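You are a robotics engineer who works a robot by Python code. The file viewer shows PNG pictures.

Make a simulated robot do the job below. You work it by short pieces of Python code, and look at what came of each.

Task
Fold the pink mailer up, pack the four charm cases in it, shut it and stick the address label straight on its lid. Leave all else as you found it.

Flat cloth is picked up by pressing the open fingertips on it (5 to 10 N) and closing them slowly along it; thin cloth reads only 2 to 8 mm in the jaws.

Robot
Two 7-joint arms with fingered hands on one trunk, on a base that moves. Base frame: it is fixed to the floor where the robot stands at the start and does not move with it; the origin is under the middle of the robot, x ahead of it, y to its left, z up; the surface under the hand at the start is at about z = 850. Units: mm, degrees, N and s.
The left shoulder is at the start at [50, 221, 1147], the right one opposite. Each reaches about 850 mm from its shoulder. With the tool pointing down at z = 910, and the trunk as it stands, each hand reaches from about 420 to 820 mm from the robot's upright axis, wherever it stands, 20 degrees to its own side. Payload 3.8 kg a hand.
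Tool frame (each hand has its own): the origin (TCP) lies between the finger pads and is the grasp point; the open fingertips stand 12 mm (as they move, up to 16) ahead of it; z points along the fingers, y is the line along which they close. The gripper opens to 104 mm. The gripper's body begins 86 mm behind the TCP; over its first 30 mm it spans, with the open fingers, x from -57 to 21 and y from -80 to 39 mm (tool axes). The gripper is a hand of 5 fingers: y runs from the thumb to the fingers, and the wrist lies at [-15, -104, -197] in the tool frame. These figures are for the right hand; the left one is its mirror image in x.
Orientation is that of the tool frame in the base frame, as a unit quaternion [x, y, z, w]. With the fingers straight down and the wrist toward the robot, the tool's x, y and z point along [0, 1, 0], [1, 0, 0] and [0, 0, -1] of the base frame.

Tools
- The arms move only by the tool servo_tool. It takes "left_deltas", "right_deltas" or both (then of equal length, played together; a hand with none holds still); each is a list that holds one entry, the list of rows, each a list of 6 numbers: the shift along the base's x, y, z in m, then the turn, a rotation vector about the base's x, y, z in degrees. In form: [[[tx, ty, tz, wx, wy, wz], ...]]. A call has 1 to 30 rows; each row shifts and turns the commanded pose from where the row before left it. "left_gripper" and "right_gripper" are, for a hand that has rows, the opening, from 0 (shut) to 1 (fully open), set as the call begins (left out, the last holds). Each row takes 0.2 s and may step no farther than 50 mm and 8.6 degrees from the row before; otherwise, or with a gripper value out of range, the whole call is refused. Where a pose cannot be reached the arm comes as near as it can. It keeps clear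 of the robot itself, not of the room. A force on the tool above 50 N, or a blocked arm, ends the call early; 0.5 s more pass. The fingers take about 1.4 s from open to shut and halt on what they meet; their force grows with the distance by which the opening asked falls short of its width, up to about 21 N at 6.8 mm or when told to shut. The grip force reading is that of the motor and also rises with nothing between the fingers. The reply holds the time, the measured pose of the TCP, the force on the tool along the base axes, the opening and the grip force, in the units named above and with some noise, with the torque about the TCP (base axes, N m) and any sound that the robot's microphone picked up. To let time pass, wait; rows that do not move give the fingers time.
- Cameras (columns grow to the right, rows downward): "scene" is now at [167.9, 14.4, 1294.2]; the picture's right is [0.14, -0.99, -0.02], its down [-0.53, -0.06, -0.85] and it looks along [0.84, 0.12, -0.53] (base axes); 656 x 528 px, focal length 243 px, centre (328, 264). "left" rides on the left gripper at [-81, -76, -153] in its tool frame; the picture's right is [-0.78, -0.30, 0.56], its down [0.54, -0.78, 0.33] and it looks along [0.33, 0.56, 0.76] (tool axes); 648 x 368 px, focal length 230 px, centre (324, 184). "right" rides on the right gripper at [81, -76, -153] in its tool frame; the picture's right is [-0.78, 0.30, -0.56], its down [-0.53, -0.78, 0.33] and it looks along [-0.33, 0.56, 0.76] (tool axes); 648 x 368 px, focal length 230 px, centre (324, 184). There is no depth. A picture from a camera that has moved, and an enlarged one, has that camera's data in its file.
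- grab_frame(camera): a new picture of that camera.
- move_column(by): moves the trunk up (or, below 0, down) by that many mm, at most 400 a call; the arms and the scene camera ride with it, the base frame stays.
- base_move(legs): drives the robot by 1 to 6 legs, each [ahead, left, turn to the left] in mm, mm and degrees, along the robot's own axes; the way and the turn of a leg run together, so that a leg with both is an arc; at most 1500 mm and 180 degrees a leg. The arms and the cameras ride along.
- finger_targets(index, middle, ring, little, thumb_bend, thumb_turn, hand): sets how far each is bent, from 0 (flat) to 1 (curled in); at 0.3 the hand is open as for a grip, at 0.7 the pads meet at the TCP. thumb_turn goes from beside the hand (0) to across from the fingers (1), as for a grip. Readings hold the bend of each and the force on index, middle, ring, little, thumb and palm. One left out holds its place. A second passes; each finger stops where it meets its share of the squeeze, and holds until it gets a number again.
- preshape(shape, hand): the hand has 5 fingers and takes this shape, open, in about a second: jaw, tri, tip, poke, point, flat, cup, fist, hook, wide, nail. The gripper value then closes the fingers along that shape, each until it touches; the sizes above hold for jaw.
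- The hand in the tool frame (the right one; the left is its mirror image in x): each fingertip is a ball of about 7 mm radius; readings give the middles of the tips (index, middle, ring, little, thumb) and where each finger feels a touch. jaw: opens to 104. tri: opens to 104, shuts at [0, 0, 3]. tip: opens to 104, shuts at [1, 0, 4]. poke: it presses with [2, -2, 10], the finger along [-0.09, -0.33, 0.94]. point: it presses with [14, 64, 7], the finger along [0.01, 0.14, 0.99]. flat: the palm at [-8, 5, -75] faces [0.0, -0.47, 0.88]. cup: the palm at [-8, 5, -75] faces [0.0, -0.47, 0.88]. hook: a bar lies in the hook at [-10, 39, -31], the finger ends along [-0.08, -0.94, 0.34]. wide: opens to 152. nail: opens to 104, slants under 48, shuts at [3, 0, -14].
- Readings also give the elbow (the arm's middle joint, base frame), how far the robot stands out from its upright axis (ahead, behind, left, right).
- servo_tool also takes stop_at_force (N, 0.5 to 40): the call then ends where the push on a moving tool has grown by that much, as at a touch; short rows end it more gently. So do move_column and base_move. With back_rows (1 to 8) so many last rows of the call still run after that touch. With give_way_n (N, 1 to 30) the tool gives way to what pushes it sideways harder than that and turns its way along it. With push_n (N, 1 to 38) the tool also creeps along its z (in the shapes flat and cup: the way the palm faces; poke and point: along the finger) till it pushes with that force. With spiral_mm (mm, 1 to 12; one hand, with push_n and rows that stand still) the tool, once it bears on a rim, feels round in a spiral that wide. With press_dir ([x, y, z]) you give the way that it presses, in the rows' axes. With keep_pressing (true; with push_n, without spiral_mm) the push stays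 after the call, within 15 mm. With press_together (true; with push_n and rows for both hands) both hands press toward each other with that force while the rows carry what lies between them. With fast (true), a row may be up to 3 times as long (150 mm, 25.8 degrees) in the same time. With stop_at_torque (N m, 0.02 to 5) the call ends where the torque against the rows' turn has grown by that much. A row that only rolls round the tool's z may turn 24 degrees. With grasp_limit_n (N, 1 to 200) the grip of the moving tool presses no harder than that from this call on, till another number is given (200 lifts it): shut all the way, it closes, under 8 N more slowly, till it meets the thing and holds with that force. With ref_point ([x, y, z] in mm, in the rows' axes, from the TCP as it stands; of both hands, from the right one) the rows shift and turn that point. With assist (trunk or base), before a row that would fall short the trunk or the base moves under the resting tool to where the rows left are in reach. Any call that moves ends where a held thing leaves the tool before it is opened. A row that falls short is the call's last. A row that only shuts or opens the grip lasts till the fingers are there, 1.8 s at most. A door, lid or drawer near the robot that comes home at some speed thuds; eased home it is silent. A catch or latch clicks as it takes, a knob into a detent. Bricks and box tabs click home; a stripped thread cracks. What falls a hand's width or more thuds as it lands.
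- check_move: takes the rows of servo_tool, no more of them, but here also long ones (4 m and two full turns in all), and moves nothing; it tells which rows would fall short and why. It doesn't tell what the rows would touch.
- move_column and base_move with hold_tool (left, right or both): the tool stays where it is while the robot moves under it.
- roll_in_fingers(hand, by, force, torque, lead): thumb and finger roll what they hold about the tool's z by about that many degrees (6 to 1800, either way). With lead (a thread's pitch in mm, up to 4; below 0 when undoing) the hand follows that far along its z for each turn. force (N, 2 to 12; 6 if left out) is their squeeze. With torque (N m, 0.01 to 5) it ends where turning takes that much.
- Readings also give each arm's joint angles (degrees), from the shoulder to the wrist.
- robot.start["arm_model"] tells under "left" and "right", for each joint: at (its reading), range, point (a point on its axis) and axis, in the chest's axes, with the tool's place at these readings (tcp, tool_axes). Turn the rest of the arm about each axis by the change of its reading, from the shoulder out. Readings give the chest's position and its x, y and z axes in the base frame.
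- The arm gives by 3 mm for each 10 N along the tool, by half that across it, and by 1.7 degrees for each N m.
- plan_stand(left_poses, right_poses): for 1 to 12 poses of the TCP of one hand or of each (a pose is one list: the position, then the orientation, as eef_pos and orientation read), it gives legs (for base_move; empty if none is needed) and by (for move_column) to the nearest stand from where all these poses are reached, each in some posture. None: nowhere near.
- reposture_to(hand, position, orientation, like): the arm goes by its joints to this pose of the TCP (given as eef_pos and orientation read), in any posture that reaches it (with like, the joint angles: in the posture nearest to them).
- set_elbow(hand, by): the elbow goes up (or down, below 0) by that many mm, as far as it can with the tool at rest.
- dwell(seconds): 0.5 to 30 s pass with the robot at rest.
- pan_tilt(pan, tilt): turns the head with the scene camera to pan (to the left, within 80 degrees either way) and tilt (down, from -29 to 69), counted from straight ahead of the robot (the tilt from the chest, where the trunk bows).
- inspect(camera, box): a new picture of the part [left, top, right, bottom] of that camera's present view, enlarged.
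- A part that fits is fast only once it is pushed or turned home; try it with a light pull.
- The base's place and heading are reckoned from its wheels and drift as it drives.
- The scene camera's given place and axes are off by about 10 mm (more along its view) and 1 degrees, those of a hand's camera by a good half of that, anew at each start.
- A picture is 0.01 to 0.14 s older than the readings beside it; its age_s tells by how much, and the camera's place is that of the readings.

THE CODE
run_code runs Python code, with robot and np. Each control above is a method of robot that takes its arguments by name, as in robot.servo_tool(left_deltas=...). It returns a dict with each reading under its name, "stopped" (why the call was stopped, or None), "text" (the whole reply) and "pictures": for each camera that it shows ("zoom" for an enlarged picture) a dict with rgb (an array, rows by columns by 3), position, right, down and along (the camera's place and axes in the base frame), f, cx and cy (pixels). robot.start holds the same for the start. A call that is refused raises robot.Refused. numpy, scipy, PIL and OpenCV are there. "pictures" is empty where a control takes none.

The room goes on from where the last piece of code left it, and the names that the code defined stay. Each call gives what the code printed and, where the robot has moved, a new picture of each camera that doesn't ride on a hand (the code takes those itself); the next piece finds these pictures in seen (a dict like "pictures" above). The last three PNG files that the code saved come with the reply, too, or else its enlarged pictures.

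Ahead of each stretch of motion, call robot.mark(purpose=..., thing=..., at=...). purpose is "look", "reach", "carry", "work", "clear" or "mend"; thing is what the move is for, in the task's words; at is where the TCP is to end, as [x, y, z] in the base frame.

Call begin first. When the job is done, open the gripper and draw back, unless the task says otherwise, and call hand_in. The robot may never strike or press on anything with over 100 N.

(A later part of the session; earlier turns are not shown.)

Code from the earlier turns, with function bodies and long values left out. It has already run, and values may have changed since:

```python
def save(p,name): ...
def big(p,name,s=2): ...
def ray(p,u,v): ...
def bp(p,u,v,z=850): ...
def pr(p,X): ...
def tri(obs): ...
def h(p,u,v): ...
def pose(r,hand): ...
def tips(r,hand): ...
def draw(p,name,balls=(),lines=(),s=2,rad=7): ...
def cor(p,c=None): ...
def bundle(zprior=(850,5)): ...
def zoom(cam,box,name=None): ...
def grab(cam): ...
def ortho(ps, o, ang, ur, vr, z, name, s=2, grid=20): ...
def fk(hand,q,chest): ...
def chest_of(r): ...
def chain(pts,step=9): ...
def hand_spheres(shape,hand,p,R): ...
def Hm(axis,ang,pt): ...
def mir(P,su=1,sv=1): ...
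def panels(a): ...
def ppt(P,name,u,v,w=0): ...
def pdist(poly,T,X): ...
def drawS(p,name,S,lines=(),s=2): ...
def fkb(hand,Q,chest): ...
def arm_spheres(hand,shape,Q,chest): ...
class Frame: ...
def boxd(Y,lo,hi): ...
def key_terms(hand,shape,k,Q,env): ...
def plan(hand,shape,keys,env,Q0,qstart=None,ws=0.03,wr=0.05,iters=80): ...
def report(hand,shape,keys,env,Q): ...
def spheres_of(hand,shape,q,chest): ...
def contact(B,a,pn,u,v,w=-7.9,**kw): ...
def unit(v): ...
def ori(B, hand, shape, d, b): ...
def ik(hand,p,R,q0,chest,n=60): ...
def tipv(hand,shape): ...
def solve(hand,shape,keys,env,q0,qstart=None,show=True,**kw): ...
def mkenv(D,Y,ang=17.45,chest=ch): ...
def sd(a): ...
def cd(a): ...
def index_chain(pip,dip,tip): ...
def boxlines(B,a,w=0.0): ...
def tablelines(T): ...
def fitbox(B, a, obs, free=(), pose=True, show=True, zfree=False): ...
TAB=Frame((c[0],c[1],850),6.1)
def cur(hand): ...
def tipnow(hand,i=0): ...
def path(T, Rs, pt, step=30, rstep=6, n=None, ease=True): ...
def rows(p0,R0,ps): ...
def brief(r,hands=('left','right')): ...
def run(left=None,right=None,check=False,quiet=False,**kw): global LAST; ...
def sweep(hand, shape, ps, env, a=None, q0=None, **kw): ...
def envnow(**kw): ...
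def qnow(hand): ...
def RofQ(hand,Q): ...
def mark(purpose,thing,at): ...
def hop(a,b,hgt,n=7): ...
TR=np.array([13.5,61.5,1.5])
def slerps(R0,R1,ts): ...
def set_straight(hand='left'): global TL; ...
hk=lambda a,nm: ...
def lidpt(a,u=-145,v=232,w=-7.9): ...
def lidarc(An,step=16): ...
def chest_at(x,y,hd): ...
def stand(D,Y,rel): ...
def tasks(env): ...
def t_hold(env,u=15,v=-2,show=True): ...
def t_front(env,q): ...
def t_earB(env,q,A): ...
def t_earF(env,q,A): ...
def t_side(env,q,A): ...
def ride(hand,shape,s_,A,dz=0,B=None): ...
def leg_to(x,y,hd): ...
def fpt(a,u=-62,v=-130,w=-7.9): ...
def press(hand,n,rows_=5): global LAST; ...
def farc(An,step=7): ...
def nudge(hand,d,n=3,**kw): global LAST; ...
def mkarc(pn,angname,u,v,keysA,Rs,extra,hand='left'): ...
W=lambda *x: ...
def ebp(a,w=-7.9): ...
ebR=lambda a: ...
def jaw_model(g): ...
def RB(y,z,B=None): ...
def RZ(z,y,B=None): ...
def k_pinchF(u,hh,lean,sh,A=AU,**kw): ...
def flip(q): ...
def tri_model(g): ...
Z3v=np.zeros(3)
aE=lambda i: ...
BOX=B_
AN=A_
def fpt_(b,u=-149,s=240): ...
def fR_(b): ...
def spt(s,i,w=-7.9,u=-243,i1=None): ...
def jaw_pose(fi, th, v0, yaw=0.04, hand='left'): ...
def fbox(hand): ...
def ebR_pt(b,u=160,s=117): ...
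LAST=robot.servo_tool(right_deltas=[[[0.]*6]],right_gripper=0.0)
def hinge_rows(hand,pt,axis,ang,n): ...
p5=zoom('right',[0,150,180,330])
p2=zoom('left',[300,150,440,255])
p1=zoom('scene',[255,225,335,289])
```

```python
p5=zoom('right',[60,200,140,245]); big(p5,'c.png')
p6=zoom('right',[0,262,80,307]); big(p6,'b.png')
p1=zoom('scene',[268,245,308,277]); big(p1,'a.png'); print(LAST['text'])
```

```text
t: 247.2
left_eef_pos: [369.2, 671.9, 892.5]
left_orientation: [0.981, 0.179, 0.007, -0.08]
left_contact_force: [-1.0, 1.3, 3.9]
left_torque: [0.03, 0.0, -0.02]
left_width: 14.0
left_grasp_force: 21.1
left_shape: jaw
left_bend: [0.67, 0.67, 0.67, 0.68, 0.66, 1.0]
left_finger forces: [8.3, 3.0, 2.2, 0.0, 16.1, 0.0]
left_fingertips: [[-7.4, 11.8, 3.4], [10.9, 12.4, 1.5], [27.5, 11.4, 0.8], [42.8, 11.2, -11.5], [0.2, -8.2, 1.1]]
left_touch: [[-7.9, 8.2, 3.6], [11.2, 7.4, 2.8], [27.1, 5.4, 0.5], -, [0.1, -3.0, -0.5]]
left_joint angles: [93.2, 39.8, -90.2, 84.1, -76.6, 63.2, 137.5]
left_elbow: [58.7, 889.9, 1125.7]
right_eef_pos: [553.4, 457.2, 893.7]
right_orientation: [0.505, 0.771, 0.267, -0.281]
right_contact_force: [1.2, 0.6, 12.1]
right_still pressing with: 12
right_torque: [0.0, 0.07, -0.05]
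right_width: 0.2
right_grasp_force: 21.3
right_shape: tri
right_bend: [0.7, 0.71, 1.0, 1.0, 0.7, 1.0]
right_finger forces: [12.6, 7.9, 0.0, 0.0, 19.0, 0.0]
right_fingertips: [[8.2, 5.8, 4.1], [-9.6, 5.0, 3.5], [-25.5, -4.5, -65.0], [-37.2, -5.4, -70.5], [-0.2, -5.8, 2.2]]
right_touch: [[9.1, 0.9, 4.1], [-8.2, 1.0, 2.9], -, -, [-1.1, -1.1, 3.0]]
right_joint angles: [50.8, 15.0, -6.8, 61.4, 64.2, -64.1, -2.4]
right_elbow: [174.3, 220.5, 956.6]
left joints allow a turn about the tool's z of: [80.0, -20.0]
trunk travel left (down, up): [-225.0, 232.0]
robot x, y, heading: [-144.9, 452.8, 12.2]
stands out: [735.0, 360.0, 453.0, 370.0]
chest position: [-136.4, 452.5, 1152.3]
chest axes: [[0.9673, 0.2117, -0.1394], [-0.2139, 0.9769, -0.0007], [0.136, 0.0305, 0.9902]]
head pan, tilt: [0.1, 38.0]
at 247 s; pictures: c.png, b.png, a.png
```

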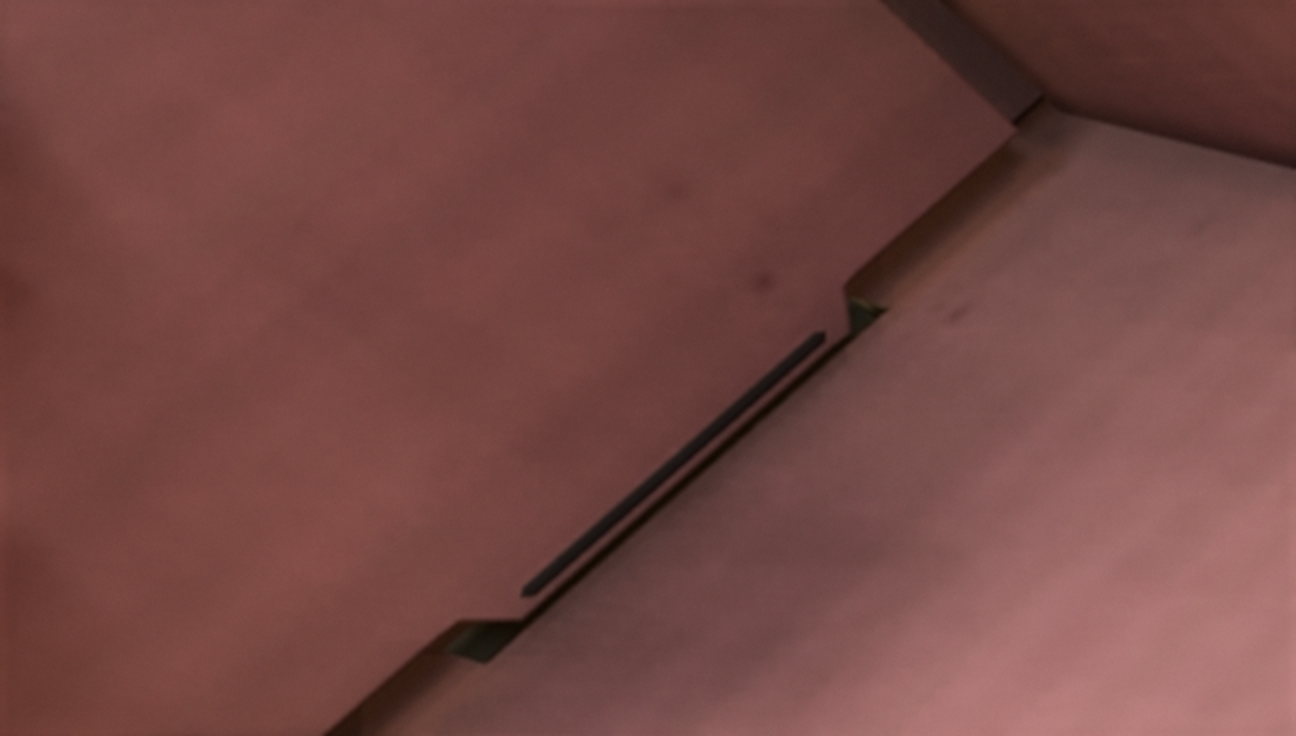

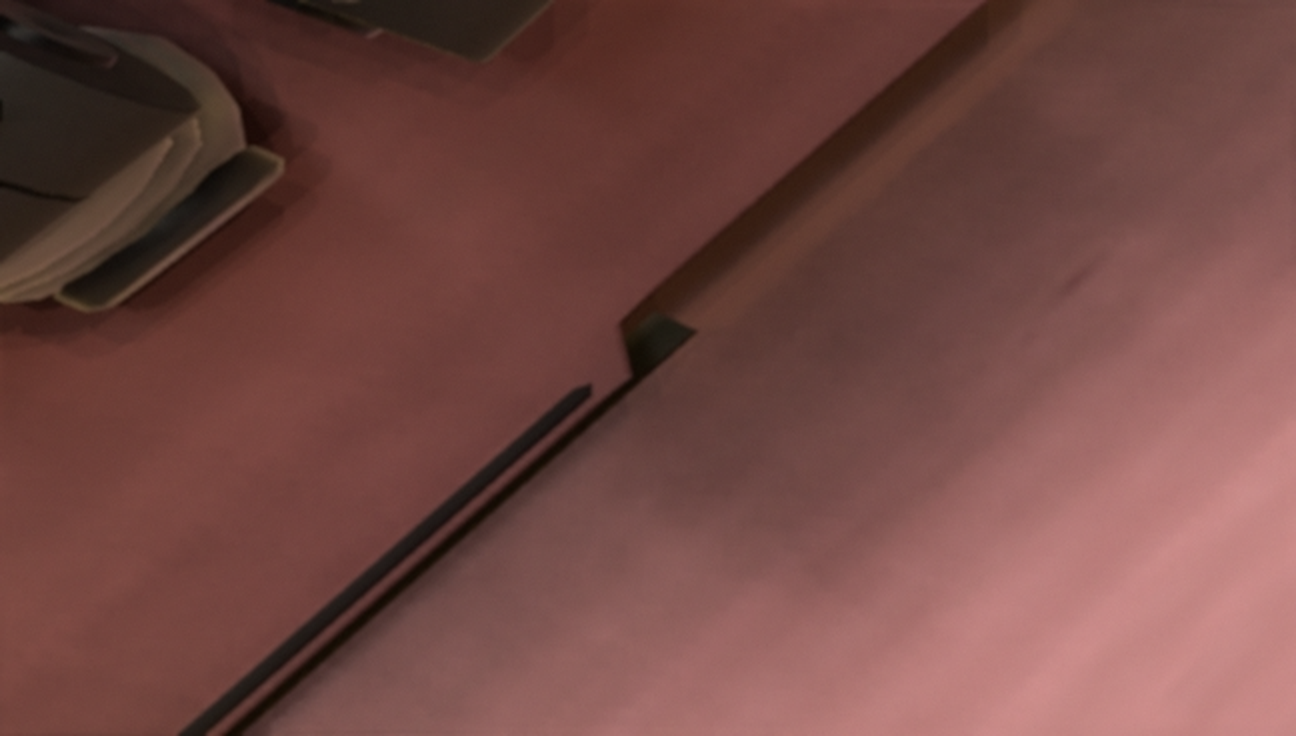

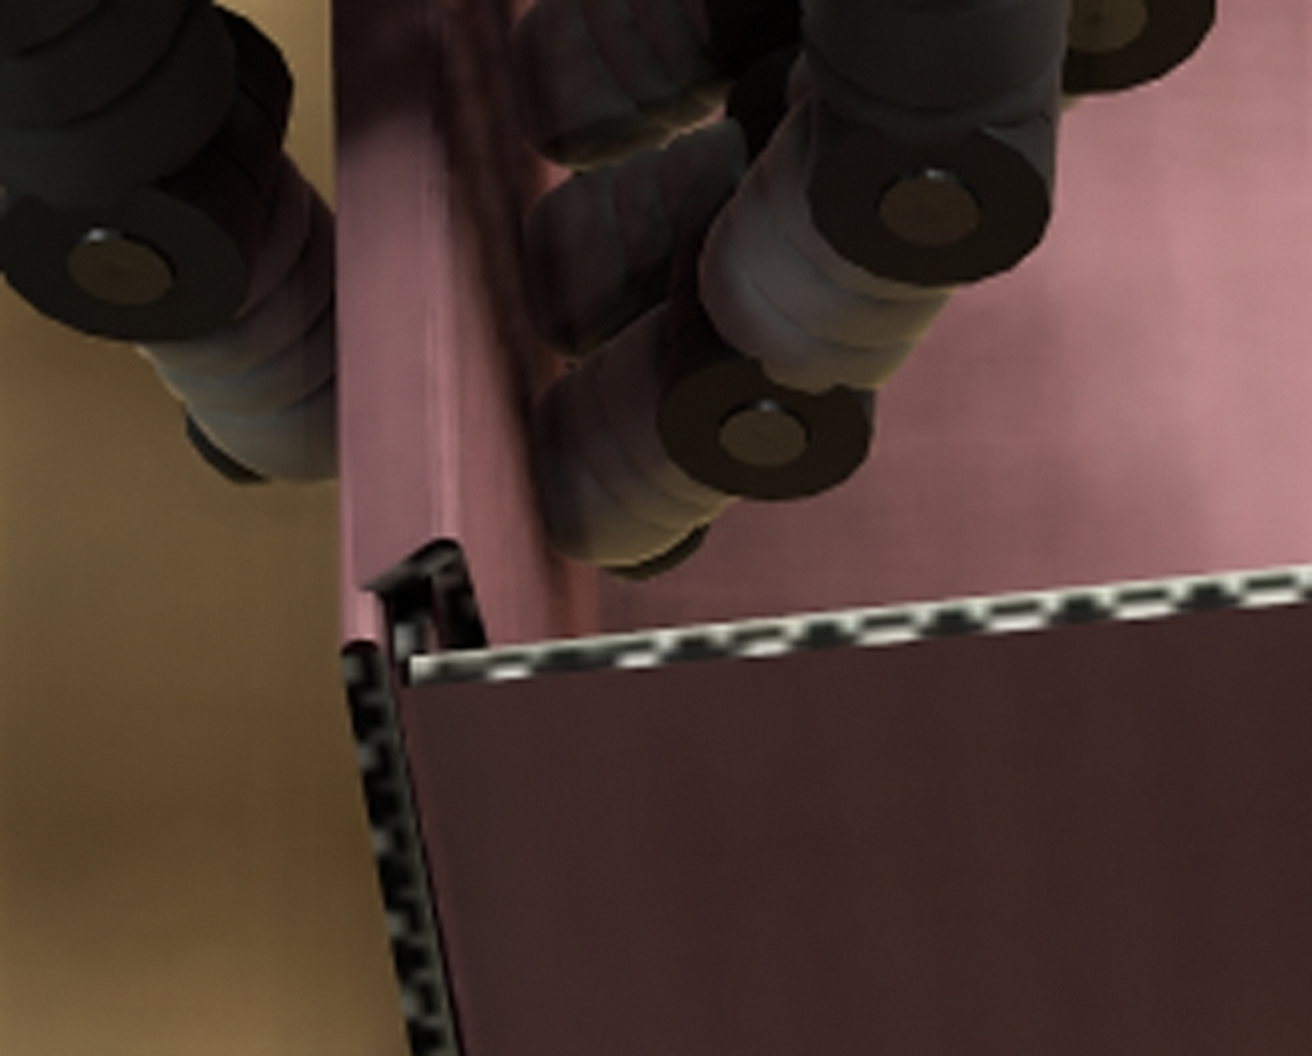

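```python
def snd(): print('sound:',[l for l in LAST['text'].split('\n') if 'ound' in l or 'lick' in l or 'hear' in l or 'micro' in l])
mark('work','left inner wall of the mailer',cur('left')[0]+[0,0,-9])
nudge('left',(0,0,-9),5); print(BOX.l(tips(LAST,'left')),fbox('left'),fbox('right')); snd()
p5=zoom('right',[60,200,140,245]); big(p5,'c.png')
p1=zoom('scene',[268,245,308,277]); big(p1,'a.png')
```

```text
t 248.4 stopped None [('left_touch', [[-7.1, 6.4, 2.8], [11.0, 5.9, 3.4], [26.8, 4.7, 0.0], None, [0.1, -4.0, -0.3]]), ('right_touch', [[8.5, 1.4, 4.1], [-8.7, 0.9, 2.4], None, None, [-0.4, -1.5, 2.8]])]
  left tip(box) [-102.   -30.5   35. ] F [-3.2, 3.4, 15.4] ff [8.5, 4.1, 1.6, 0.0, 18.8, 0.0] w 13.6 q [93, 40, -90, 84, -77, 63, 137]
  extra: ['left_touch: [[-7.1, 6.4, 2.8], [11.0, 5.9, 3.4], [26.8, 4.7, 0.0], -, [0.1, -4.0, -0.3]]', 'right_still pressing with: 12', 'right_touch: [[8.5, 1.4, 4.1], [-8.7, 0.9, 2.4], -, -, [-0.4, -1.5, 2.8]]', "left joints allow a turn about the tool's z of: [80.0, -20.0]"]
[[-102.   -30.5   35. ]
 [-101.3  -13.2   37.4]
 [-100.9    3.9   41.3]
 [ -98.7   18.4   51.9]
 [-120.7  -23.6   40.2]] [-4.3 -1.8 15.4] [ 0.1  2.7 11.4]
sound: []
at 249 s; pictures: scene, c.png, a.png
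```

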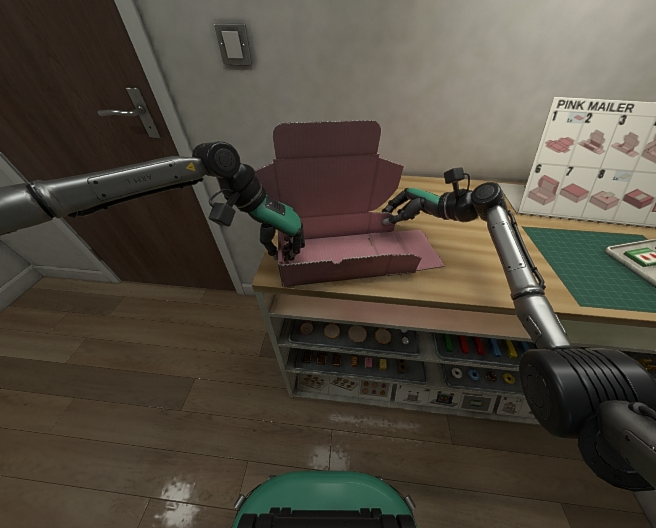

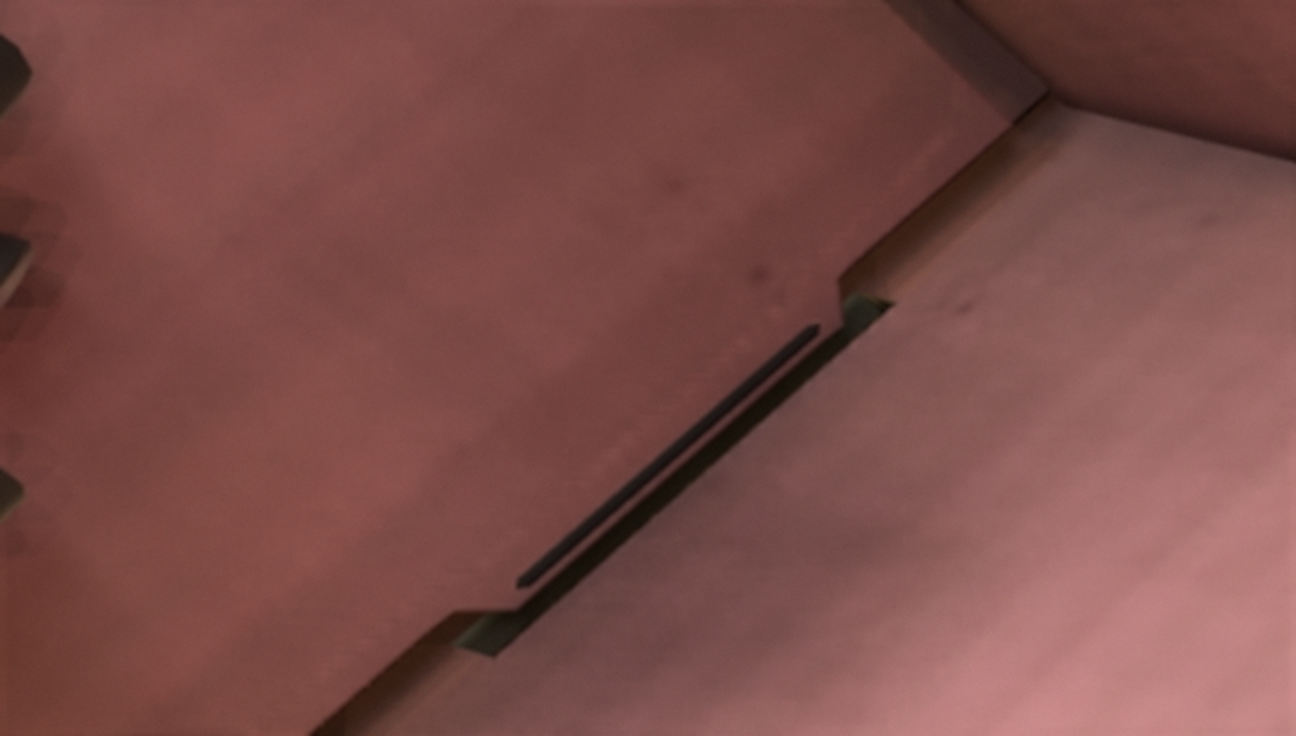

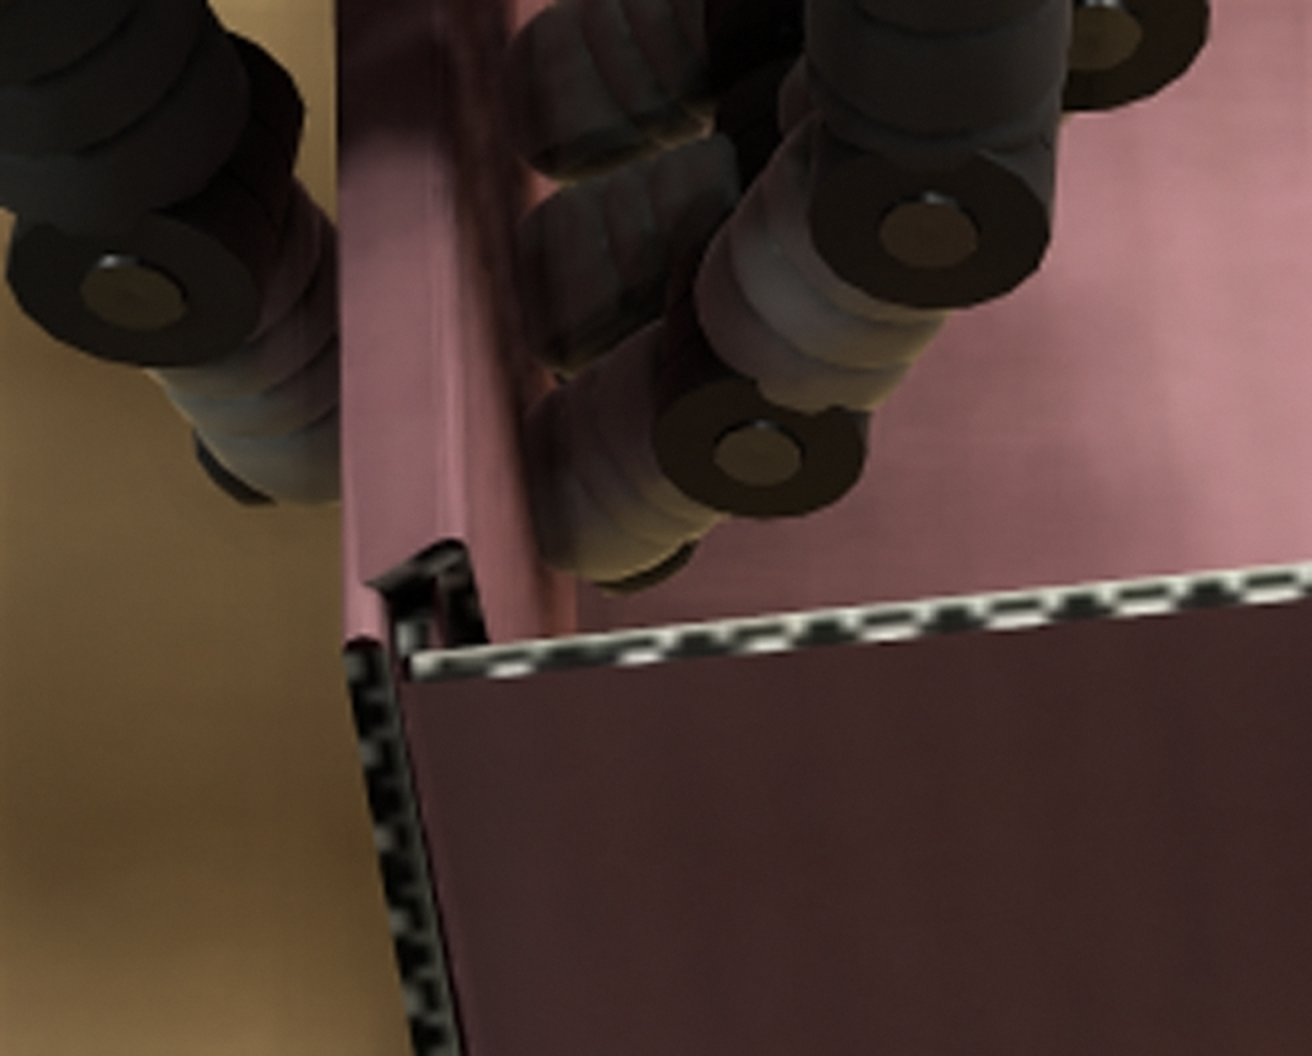

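```python
AN.update(B=90,F=88,sL=91,iL=179,i1L=72,eFL=90,eBL=90,eBR=5)
p1=zoom('scene',[250,180,450,340]); draw(p1,'a.png',[],boxlines(BOX,AN))
p5=grab('right'); draw(p5,'c.png',[],boxlines(BOX,AN))
p2=grab('left'); draw(p2,'b.png',[],boxlines(BOX,AN))
```

```text
at 249 s; pictures: a.png, c.png, b.png
```

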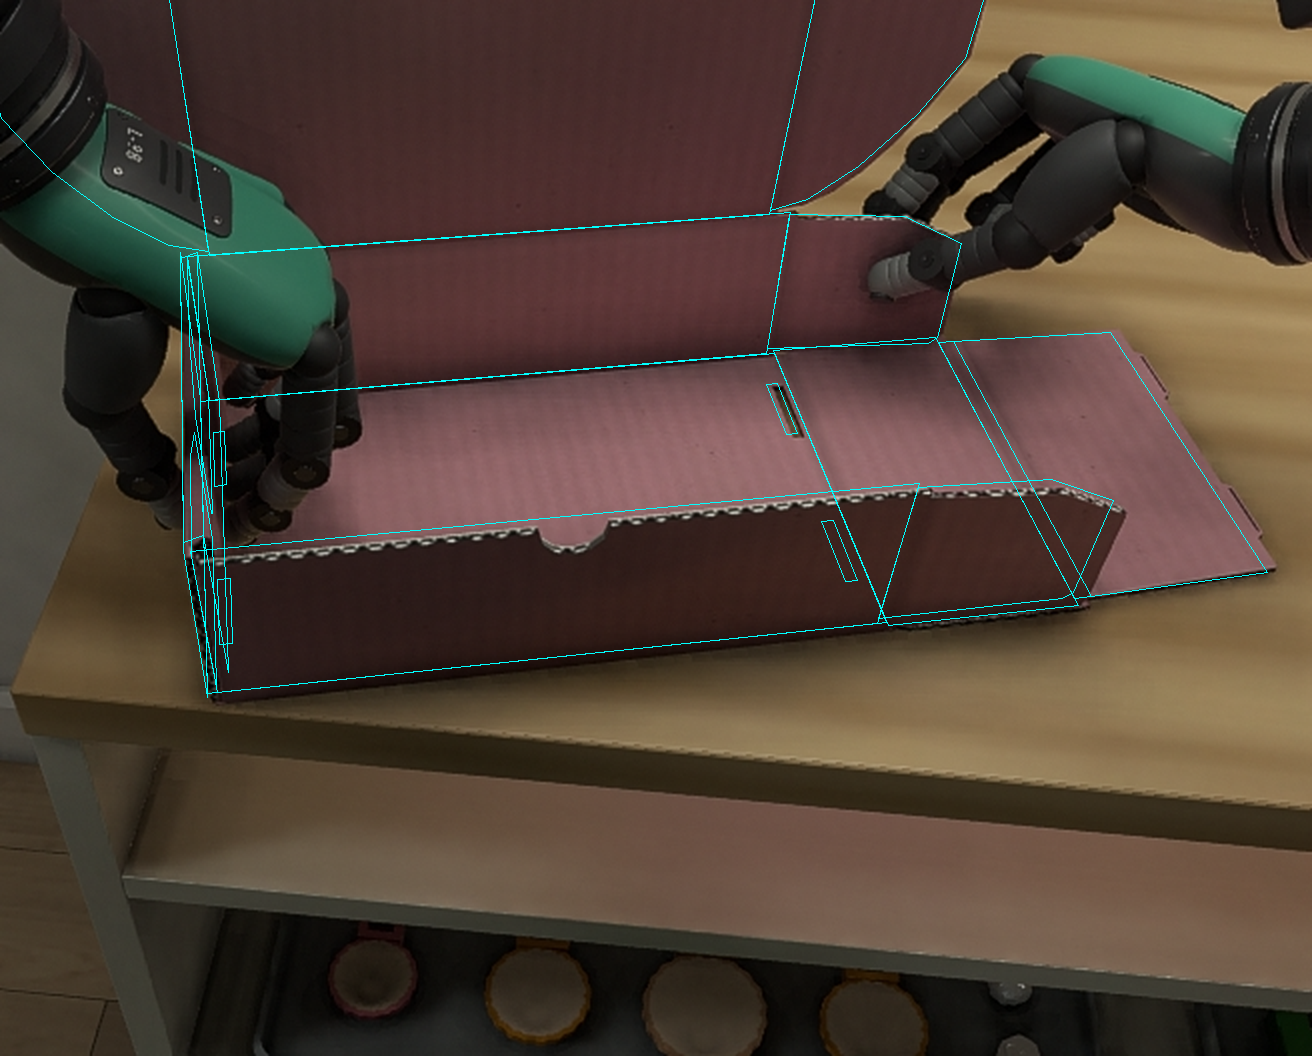

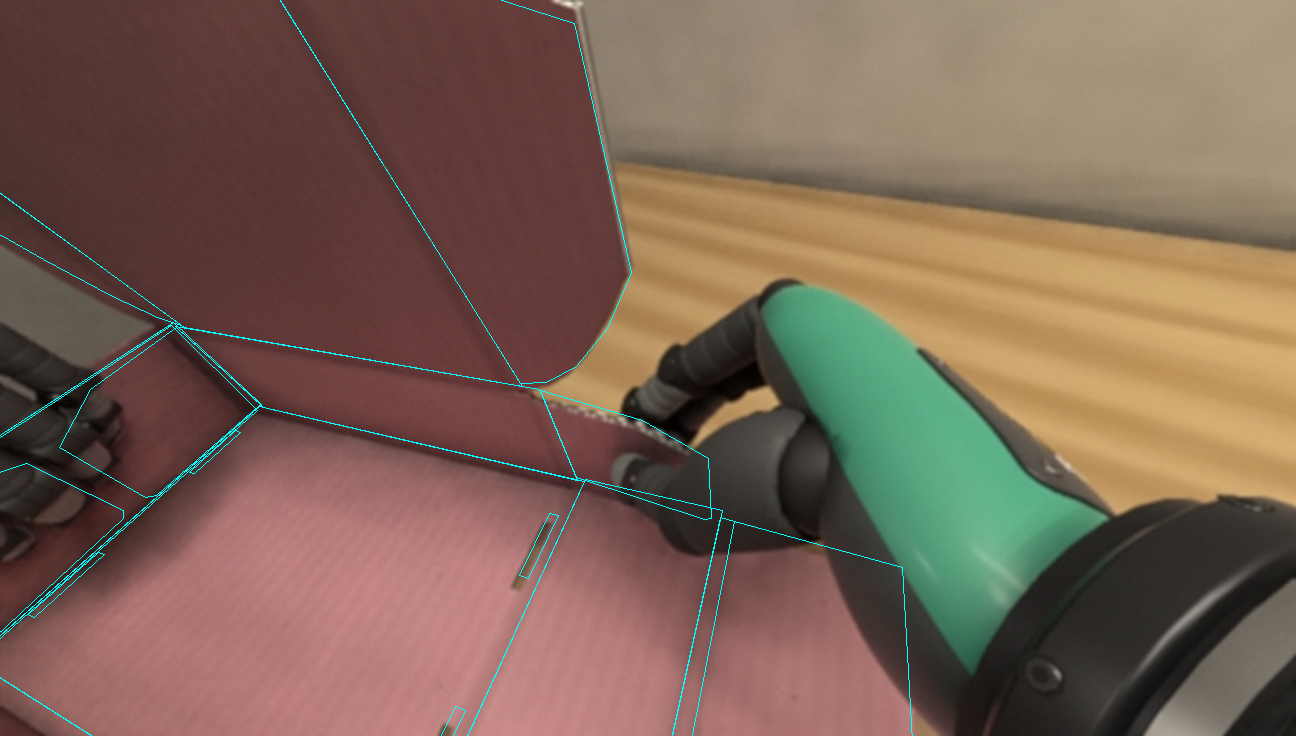

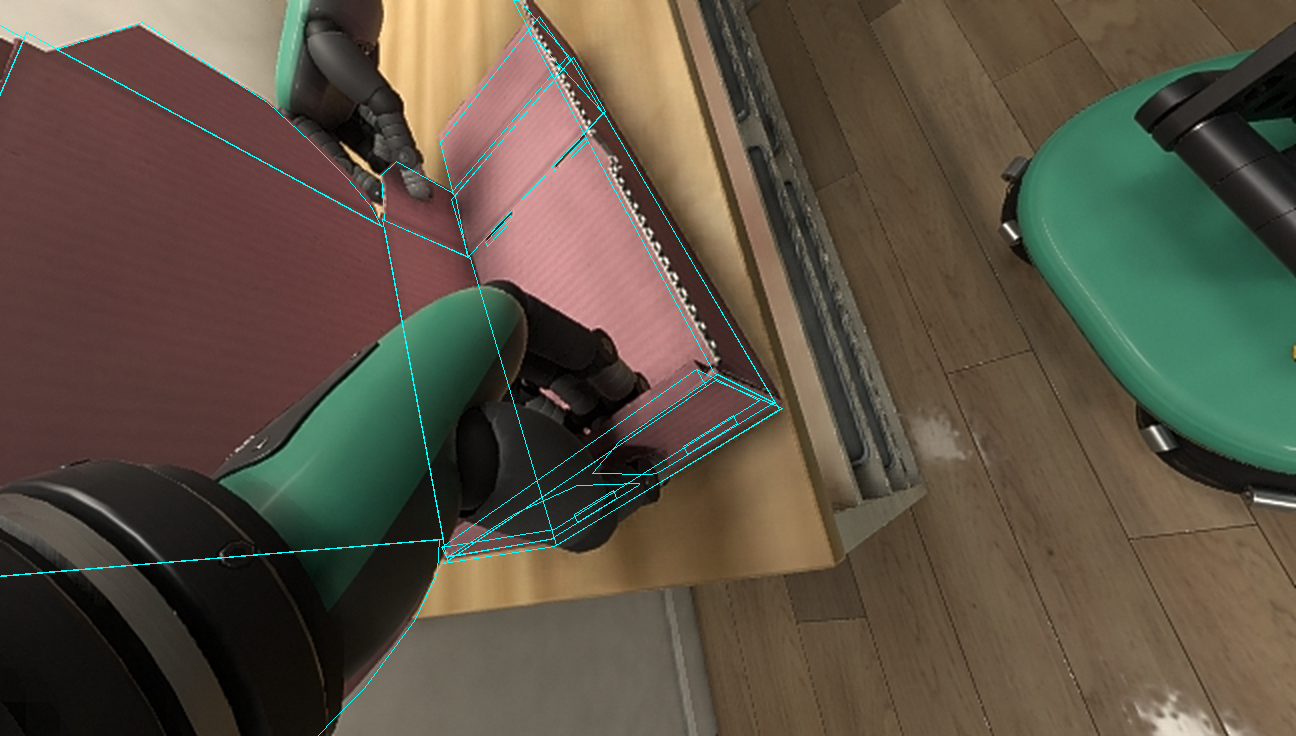

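```python
obs=[(p1,1275,569,'iR',259,-69,0),(p1,1119,331,'iR',259,69,0),(p1,1088,605,'sR',185,-75.5,0),(p1,212,701,'base',-116,-75.5,0),(p1,191,557,'sL',-185,-75.5,0),(p1,1125,511,'eFR',182,-126,0),(p1,803,436,'base',111.5,24,.85),(p1,772,385,'base',107,54,.85),
 (p5,511,587,'base',107,24,.85),(p5,551,521,'base',111.5,54,.85),(p2,781,402,'base',-116,-75.5,0),(p2,716,371,'sL',-185,-75.5,0)]
BOX,AN=fitbox(BOX,AN,obs,free=['F'])
print(TAB.l(BOX.o))
othL=spheres_of('left','j5',qnow('left'),chest_of(LAST)); envR=envnow(other=othL)
best=[]
for d_,b_ in (((-0.35,0.35,-1),(-1,1,0)),((-0.4,0.3,-1),(0,1,0)),((-0.5,0.3,-1),(-1,0.3,0)),((-0.2,0.5,-1),(0,1,0.5))):
    k=dict(P=panels(AN),tip=W(-110,-62,79),touch=('tL','iL','sL','F','eFL'),R=ori(BOX,'right','point',d_,b_),wR=0.04,name='top',omargin=22)
    Q=solve('right','point',[k],envR,qnow('right')); best.append(Q[0])
```

```text
box [431.3 572.6 850.9] 21.14 {'F': 84.3} res [1.8 1.8 1.4 0.7 0.7 0.2 0.3 0.8 5.2 4.5 1.5 0.6]
[155.9 105.2   0.9]
right point cost 0.1
top      [62, 28, -58, 111, 49, -73, 13] tip [-110, -62, 79] z [0.0, 0.12, -0.99] y [-0.7, 0.71, 0.08] iL:14 tL:14 sL:17
right point cost 0.2
top      [62, 24, -61, 116, 38, -84, 71] tip [-110, -62, 79] z [-0.31, -0.05, -0.95] y [-0.02, 1.0, -0.04] iL:13 tL:13 sL:17
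right point cost 0.7
top      [49, 29, -45, 107, 64, -58, -23] tip [-110, -62, 79] z [-0.21, 0.27, -0.94] y [-0.86, 0.41, 0.31] F:10 iL:13 tL:13
right point cost 0.1
top      [90, 27, -90, 117, 42, -76, 85] tip [-110, -62, 79] z [-0.14, 0.07, -0.99] y [-0.06, 0.99, 0.08] iL:13 tL:13 sL:16
at 249 s; pictures: none, as the robot has not moved
```

```python
AN['F']=87.5
RT=RofQ('right',[best[0]])[0]
pc,Rc=cur('right')
mark('clear','back wall of the mailer',W(205,55,100))
LAST=robot.servo_tool(right_deltas=[[[0,0,0.002,0,0,0.]]*3],right_gripper=0.4)
pc,Rc=cur('right')
ps=path([pc,pc-Rc[:,2]*38,W(200,30,105)],slerps(Rc,RT,[0,0,0.25]),Z3v,step=[16,26])
sweep('right','t40',ps,envR,a=AN)
run(right=ps,quiet=True)
LAST=robot.preshape(shape='point',hand='right'); brief(LAST)
pc,Rc=cur('right')
T=[pc+Rc@TR,W(110,-10,112),W(-20,-75,118),W(-95,-70,104),W(-110,-62,92)]
ps=path(T,slerps(Rc,RT,[0,0.35,0.85,1,1]),TR,step=[34,34,28,12])
sweep('right','point',ps,envR,a=AN); run(right=ps,check=True)
```

```text
right sweep 7 [('-ikerr', (-0.0, 6)), ('eBR', (13.1, 0)), ('fR', (22.3, 5)), ('sR', (28.3, 0)), ('table', (29.4, 0)), ('B', (34.8, 0))] q end [58, 37, -28, 72, 84, -65, -4]
t 253.9 stopped None [('left_touch', [[-6.9, 6.2, 3.0], [9.8, 4.6, 2.3], [27.8, 4.7, 0.5], None, [-1.5, -3.5, -0.1]])]
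  left tip(box) [-105.   -30.3   33.3] F [-4.1, 4.2, 14.8] ff [8.8, 3.4, 1.3, 0.0, 18.0, 0.0] w 12.8 q [93, 40, -90, 84, -77, 63, 137]
  right tip(box) [177.5  88.8 123.2] F [0.3, 0.5, 0.3] ff [0.0, 0.1, 0.0, 0.0, 0.0, 0.0] w 0.1 q [53, 24, -7, 72, 66, -77, -7]
  extra: ['left_touch: [[-6.9, 6.2, 3.0], [9.8, 4.6, 2.3], [27.8, 4.7, 0.5], -, [-1.5, -3.5, -0.1]]']
right sweep 14 [('-ikerr', (-0.0, 13)), ('fR', (5.0, 0)), ('tL', (14.2, 13)), ('iL', (14.2, 13)), ('sL', (16.4, 13)), ('other', (17.0, 13))] q end [64, 28, -57, 111, 50, -74, 14]
rows 14 max step {'right': (np.float64(32.2), np.float64(5.4))}
['every row is in reach']
at 254 s; pictures: scene
```

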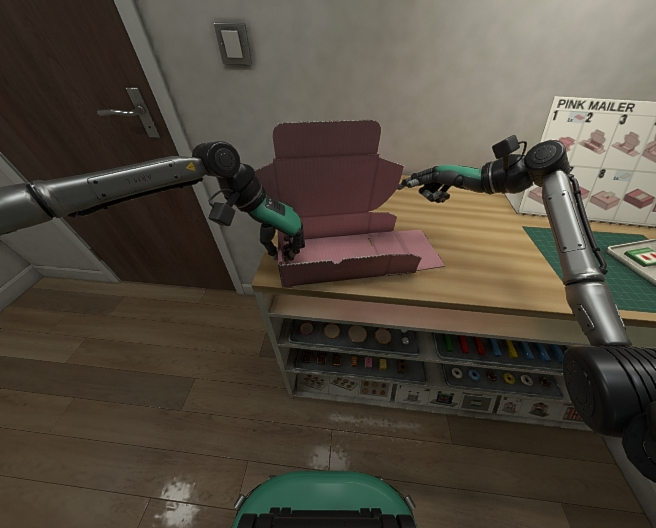

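```python
T=[pc+Rc@TR,W(180,45,120),W(110,-25,114),W(-20,-75,116),W(-95,-70,104),W(-110,-62,91)]
ps=path(T,slerps(Rc,RT,[0,0.1,0.4,0.85,1,1]),TR,step=[26,34,34,28,12])
sweep('right','point',ps,envR,a=AN)
mark('reach','top of the left side wall',ps[-1][0])
run(right=ps)
p1=zoom('scene',[258,230,318,278]); draw(p1,'a.png',[tipnow('right')],boxlines(BOX,AN))
p2=zoom('left',[280,130,420,235]); draw(p2,'b.png',[tipnow('right')],boxlines(BOX,AN))
p5=zoom('right',[240,120,400,240]); draw(p5,'c.png',[tipnow('right')],boxlines(BOX,AN))
```

```text
right sweep 15 [('-ikerr', (-0.0, 14)), ('tL', (13.2, 14)), ('iL', (13.2, 14)), ('fR', (14.4, 0)), ('sL', (15.4, 14)), ('eFL', (17.2, 14))] q end [64, 28, -57, 111, 50, -74, 14]
t 257.5 stopped None [('left_touch', [[-4.5, 4.9, 2.1], [9.6, 4.4, 1.8], [26.8, 3.6, 0.8], None, [-0.6, -3.3, 0.1]])]
  left tip(box) [-105.4  -27.6   34.7] F [-3.6, 2.1, 13.5] ff [8.6, 3.3, 1.1, 0.0, 16.1, 0.0] w 12.1 q [93, 40, -90, 84, -77, 63, 137]
  right tip(box) [-110.6  -62.5   92.3] F [0.2, -0.7, 0.2] ff [0.0, 0.0, 0.0, 0.0, 0.1, 0.1] w 0.1 q [49, 16, -41, 112, 39, -85, 2]
  extra: ['left_touch: [[-4.5, 4.9, 2.1], [9.6, 4.4, 1.8], [26.8, 3.6, 0.8], -, [-0.6, -3.3, 0.1]]', "right joints allow a turn about the tool's z of: [80.0, -170.0]"]
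at 257 s; pictures: scene, a.png, b.png, c.png
```

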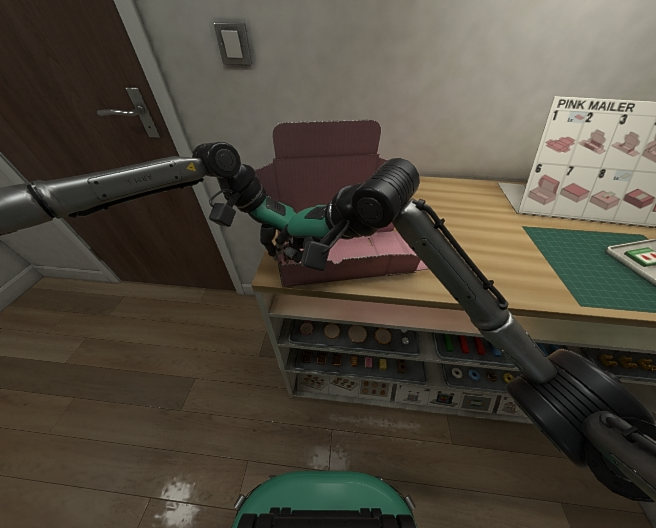

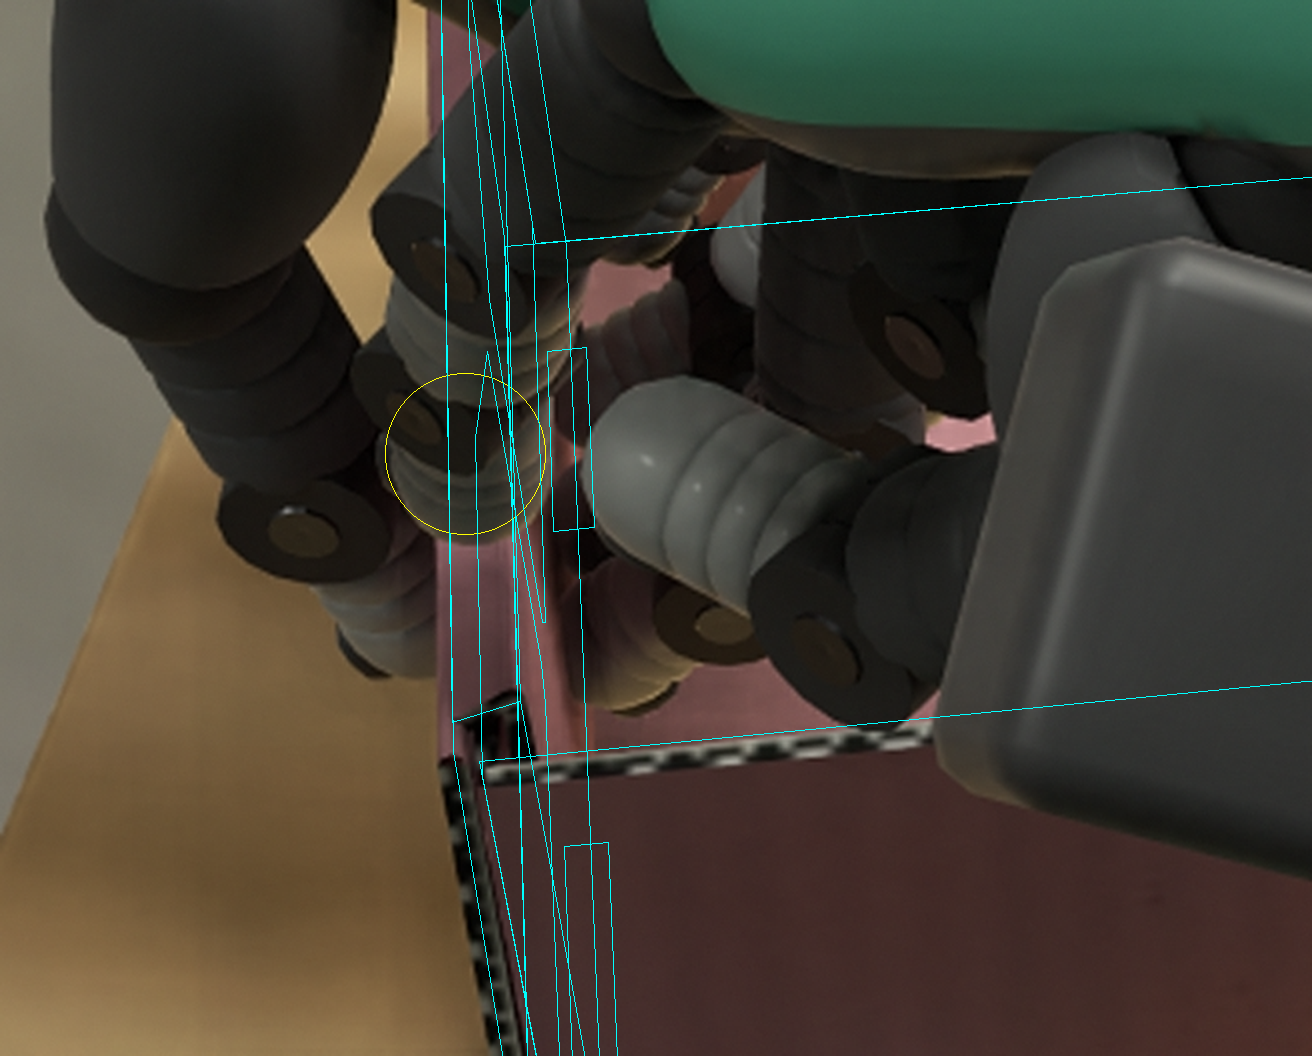

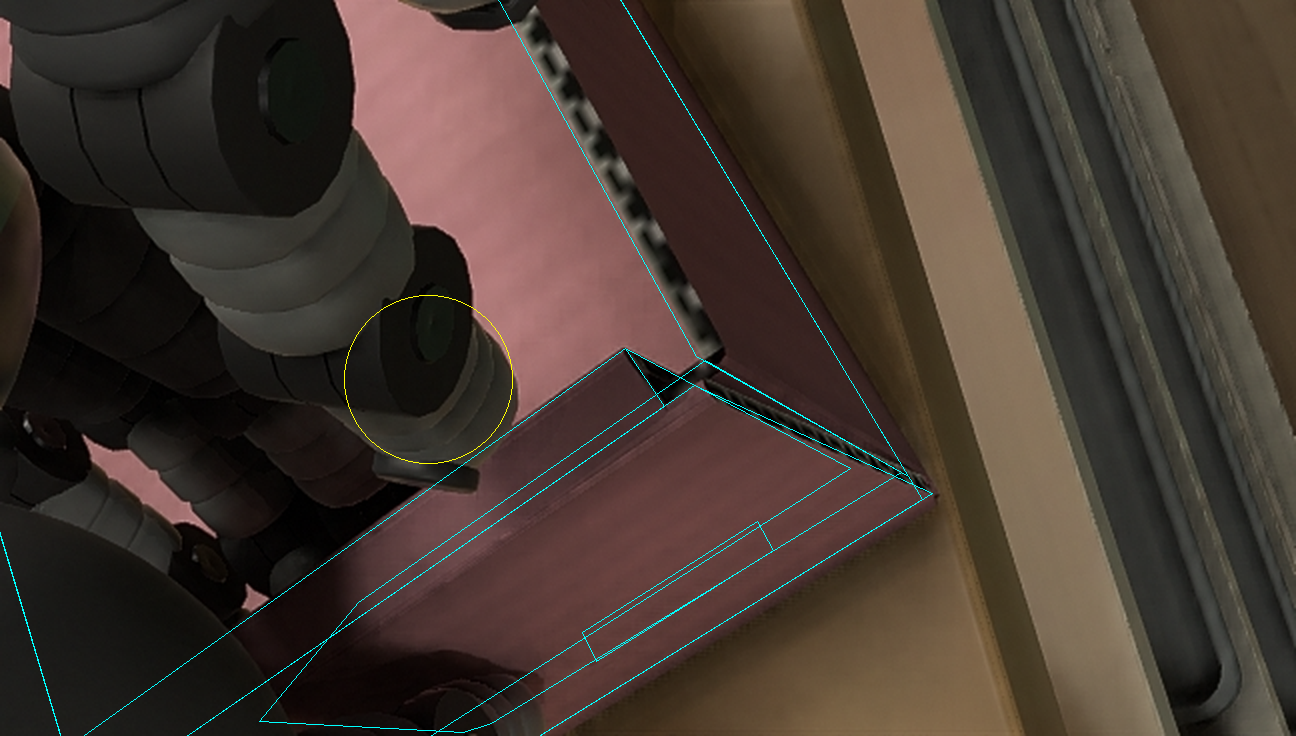

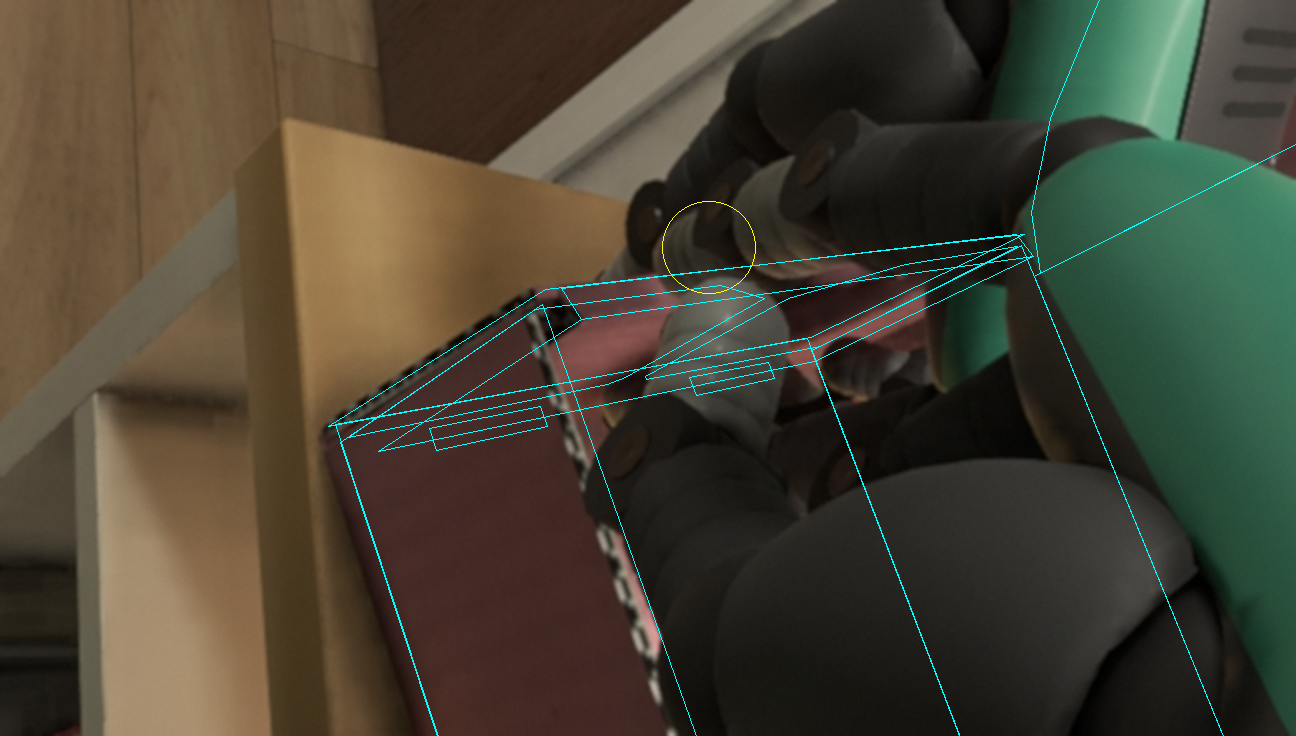

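```python
mark('work','top of the left side wall',cur('right')[0]+BOX.R@[2,0,-15])
nudge('right',(2,0,-10),3)
LAST=robot.servo_tool(right_deltas=[[[0.]*6]*9],push_n=22,press_dir=[0,0,-1],keep_pressing=True); brief(LAST); snd()
p2=zoom('left',[280,130,420,235]); big(p2,'b.png')
p1=zoom('scene',[268,245,308,277]); big(p1,'a.png')
```

```text
t 258.4 stopped None [('left_touch', [[-5.3, 5.2, 2.7], [9.3, 4.8, 1.0], [27.8, 3.5, -0.5], None, [-1.1, -3.6, 0.7]])]
  right tip(box) [-108.8  -62.8   82.9] F [-0.3, -0.5, -1.0] ff [0.0, 0.0, 0.1, 0.1, 0.0, 0.0] w 0.1 q [48, 17, -41, 112, 39, -84, 1]
  extra: ['left_touch: [[-5.3, 5.2, 2.7], [9.3, 4.8, 1.0], [27.8, 3.5, -0.5], -, [-1.1, -3.6, 0.7]]', "right joints allow a turn about the tool's z of: [80.0, -160.0]"]
t 260.8 stopped None [('left_touch', [[-7.8, 5.0, 3.8], [10.9, 5.1, 1.7], [26.8, 4.8, -0.2], None, [0.1, -5.7, 1.1]]), ('right_touch', [[14.2, 69.4, 1.6], None, None, None, None])]
  left tip(box) [-105.5  -28.9   33.1] F [-1.5, 5.0, 11.1] ff [8.5, 3.1, 1.0, 0.0, 17.4, 0.0] w 11.5 q [93, 40, -90, 84, -77, 63, 137]
  right tip(box) [-111.7  -59.    77.4] F [-0.7, -6.0, 20.5] ff [23.7, 0.1, 0.1, 0.0, 0.1, 0.0] w 0.1 q [44, 18, -41, 113, 38, -79, 0]
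  extra: ['left_mean force: [-2.49, 4.39, 12.13]', 'left_touch: [[-7.8, 5.0, 3.8], [10.9, 5.1, 1.7], [26.8, 4.8, -0.2], -, [0.1, -5.7, 1.1]]', 'right_mean force: [-1.08, -4.8, 14.28]', 'right_still pressing with: 22', 'right_touch: [[14.2, 69.4, 1.6], -, -, -, -]', "right joints allow a turn about the tool's z of: [90.0, -150.0]"]
sound: []
at 262 s; pictures: scene, b.png, a.png
```

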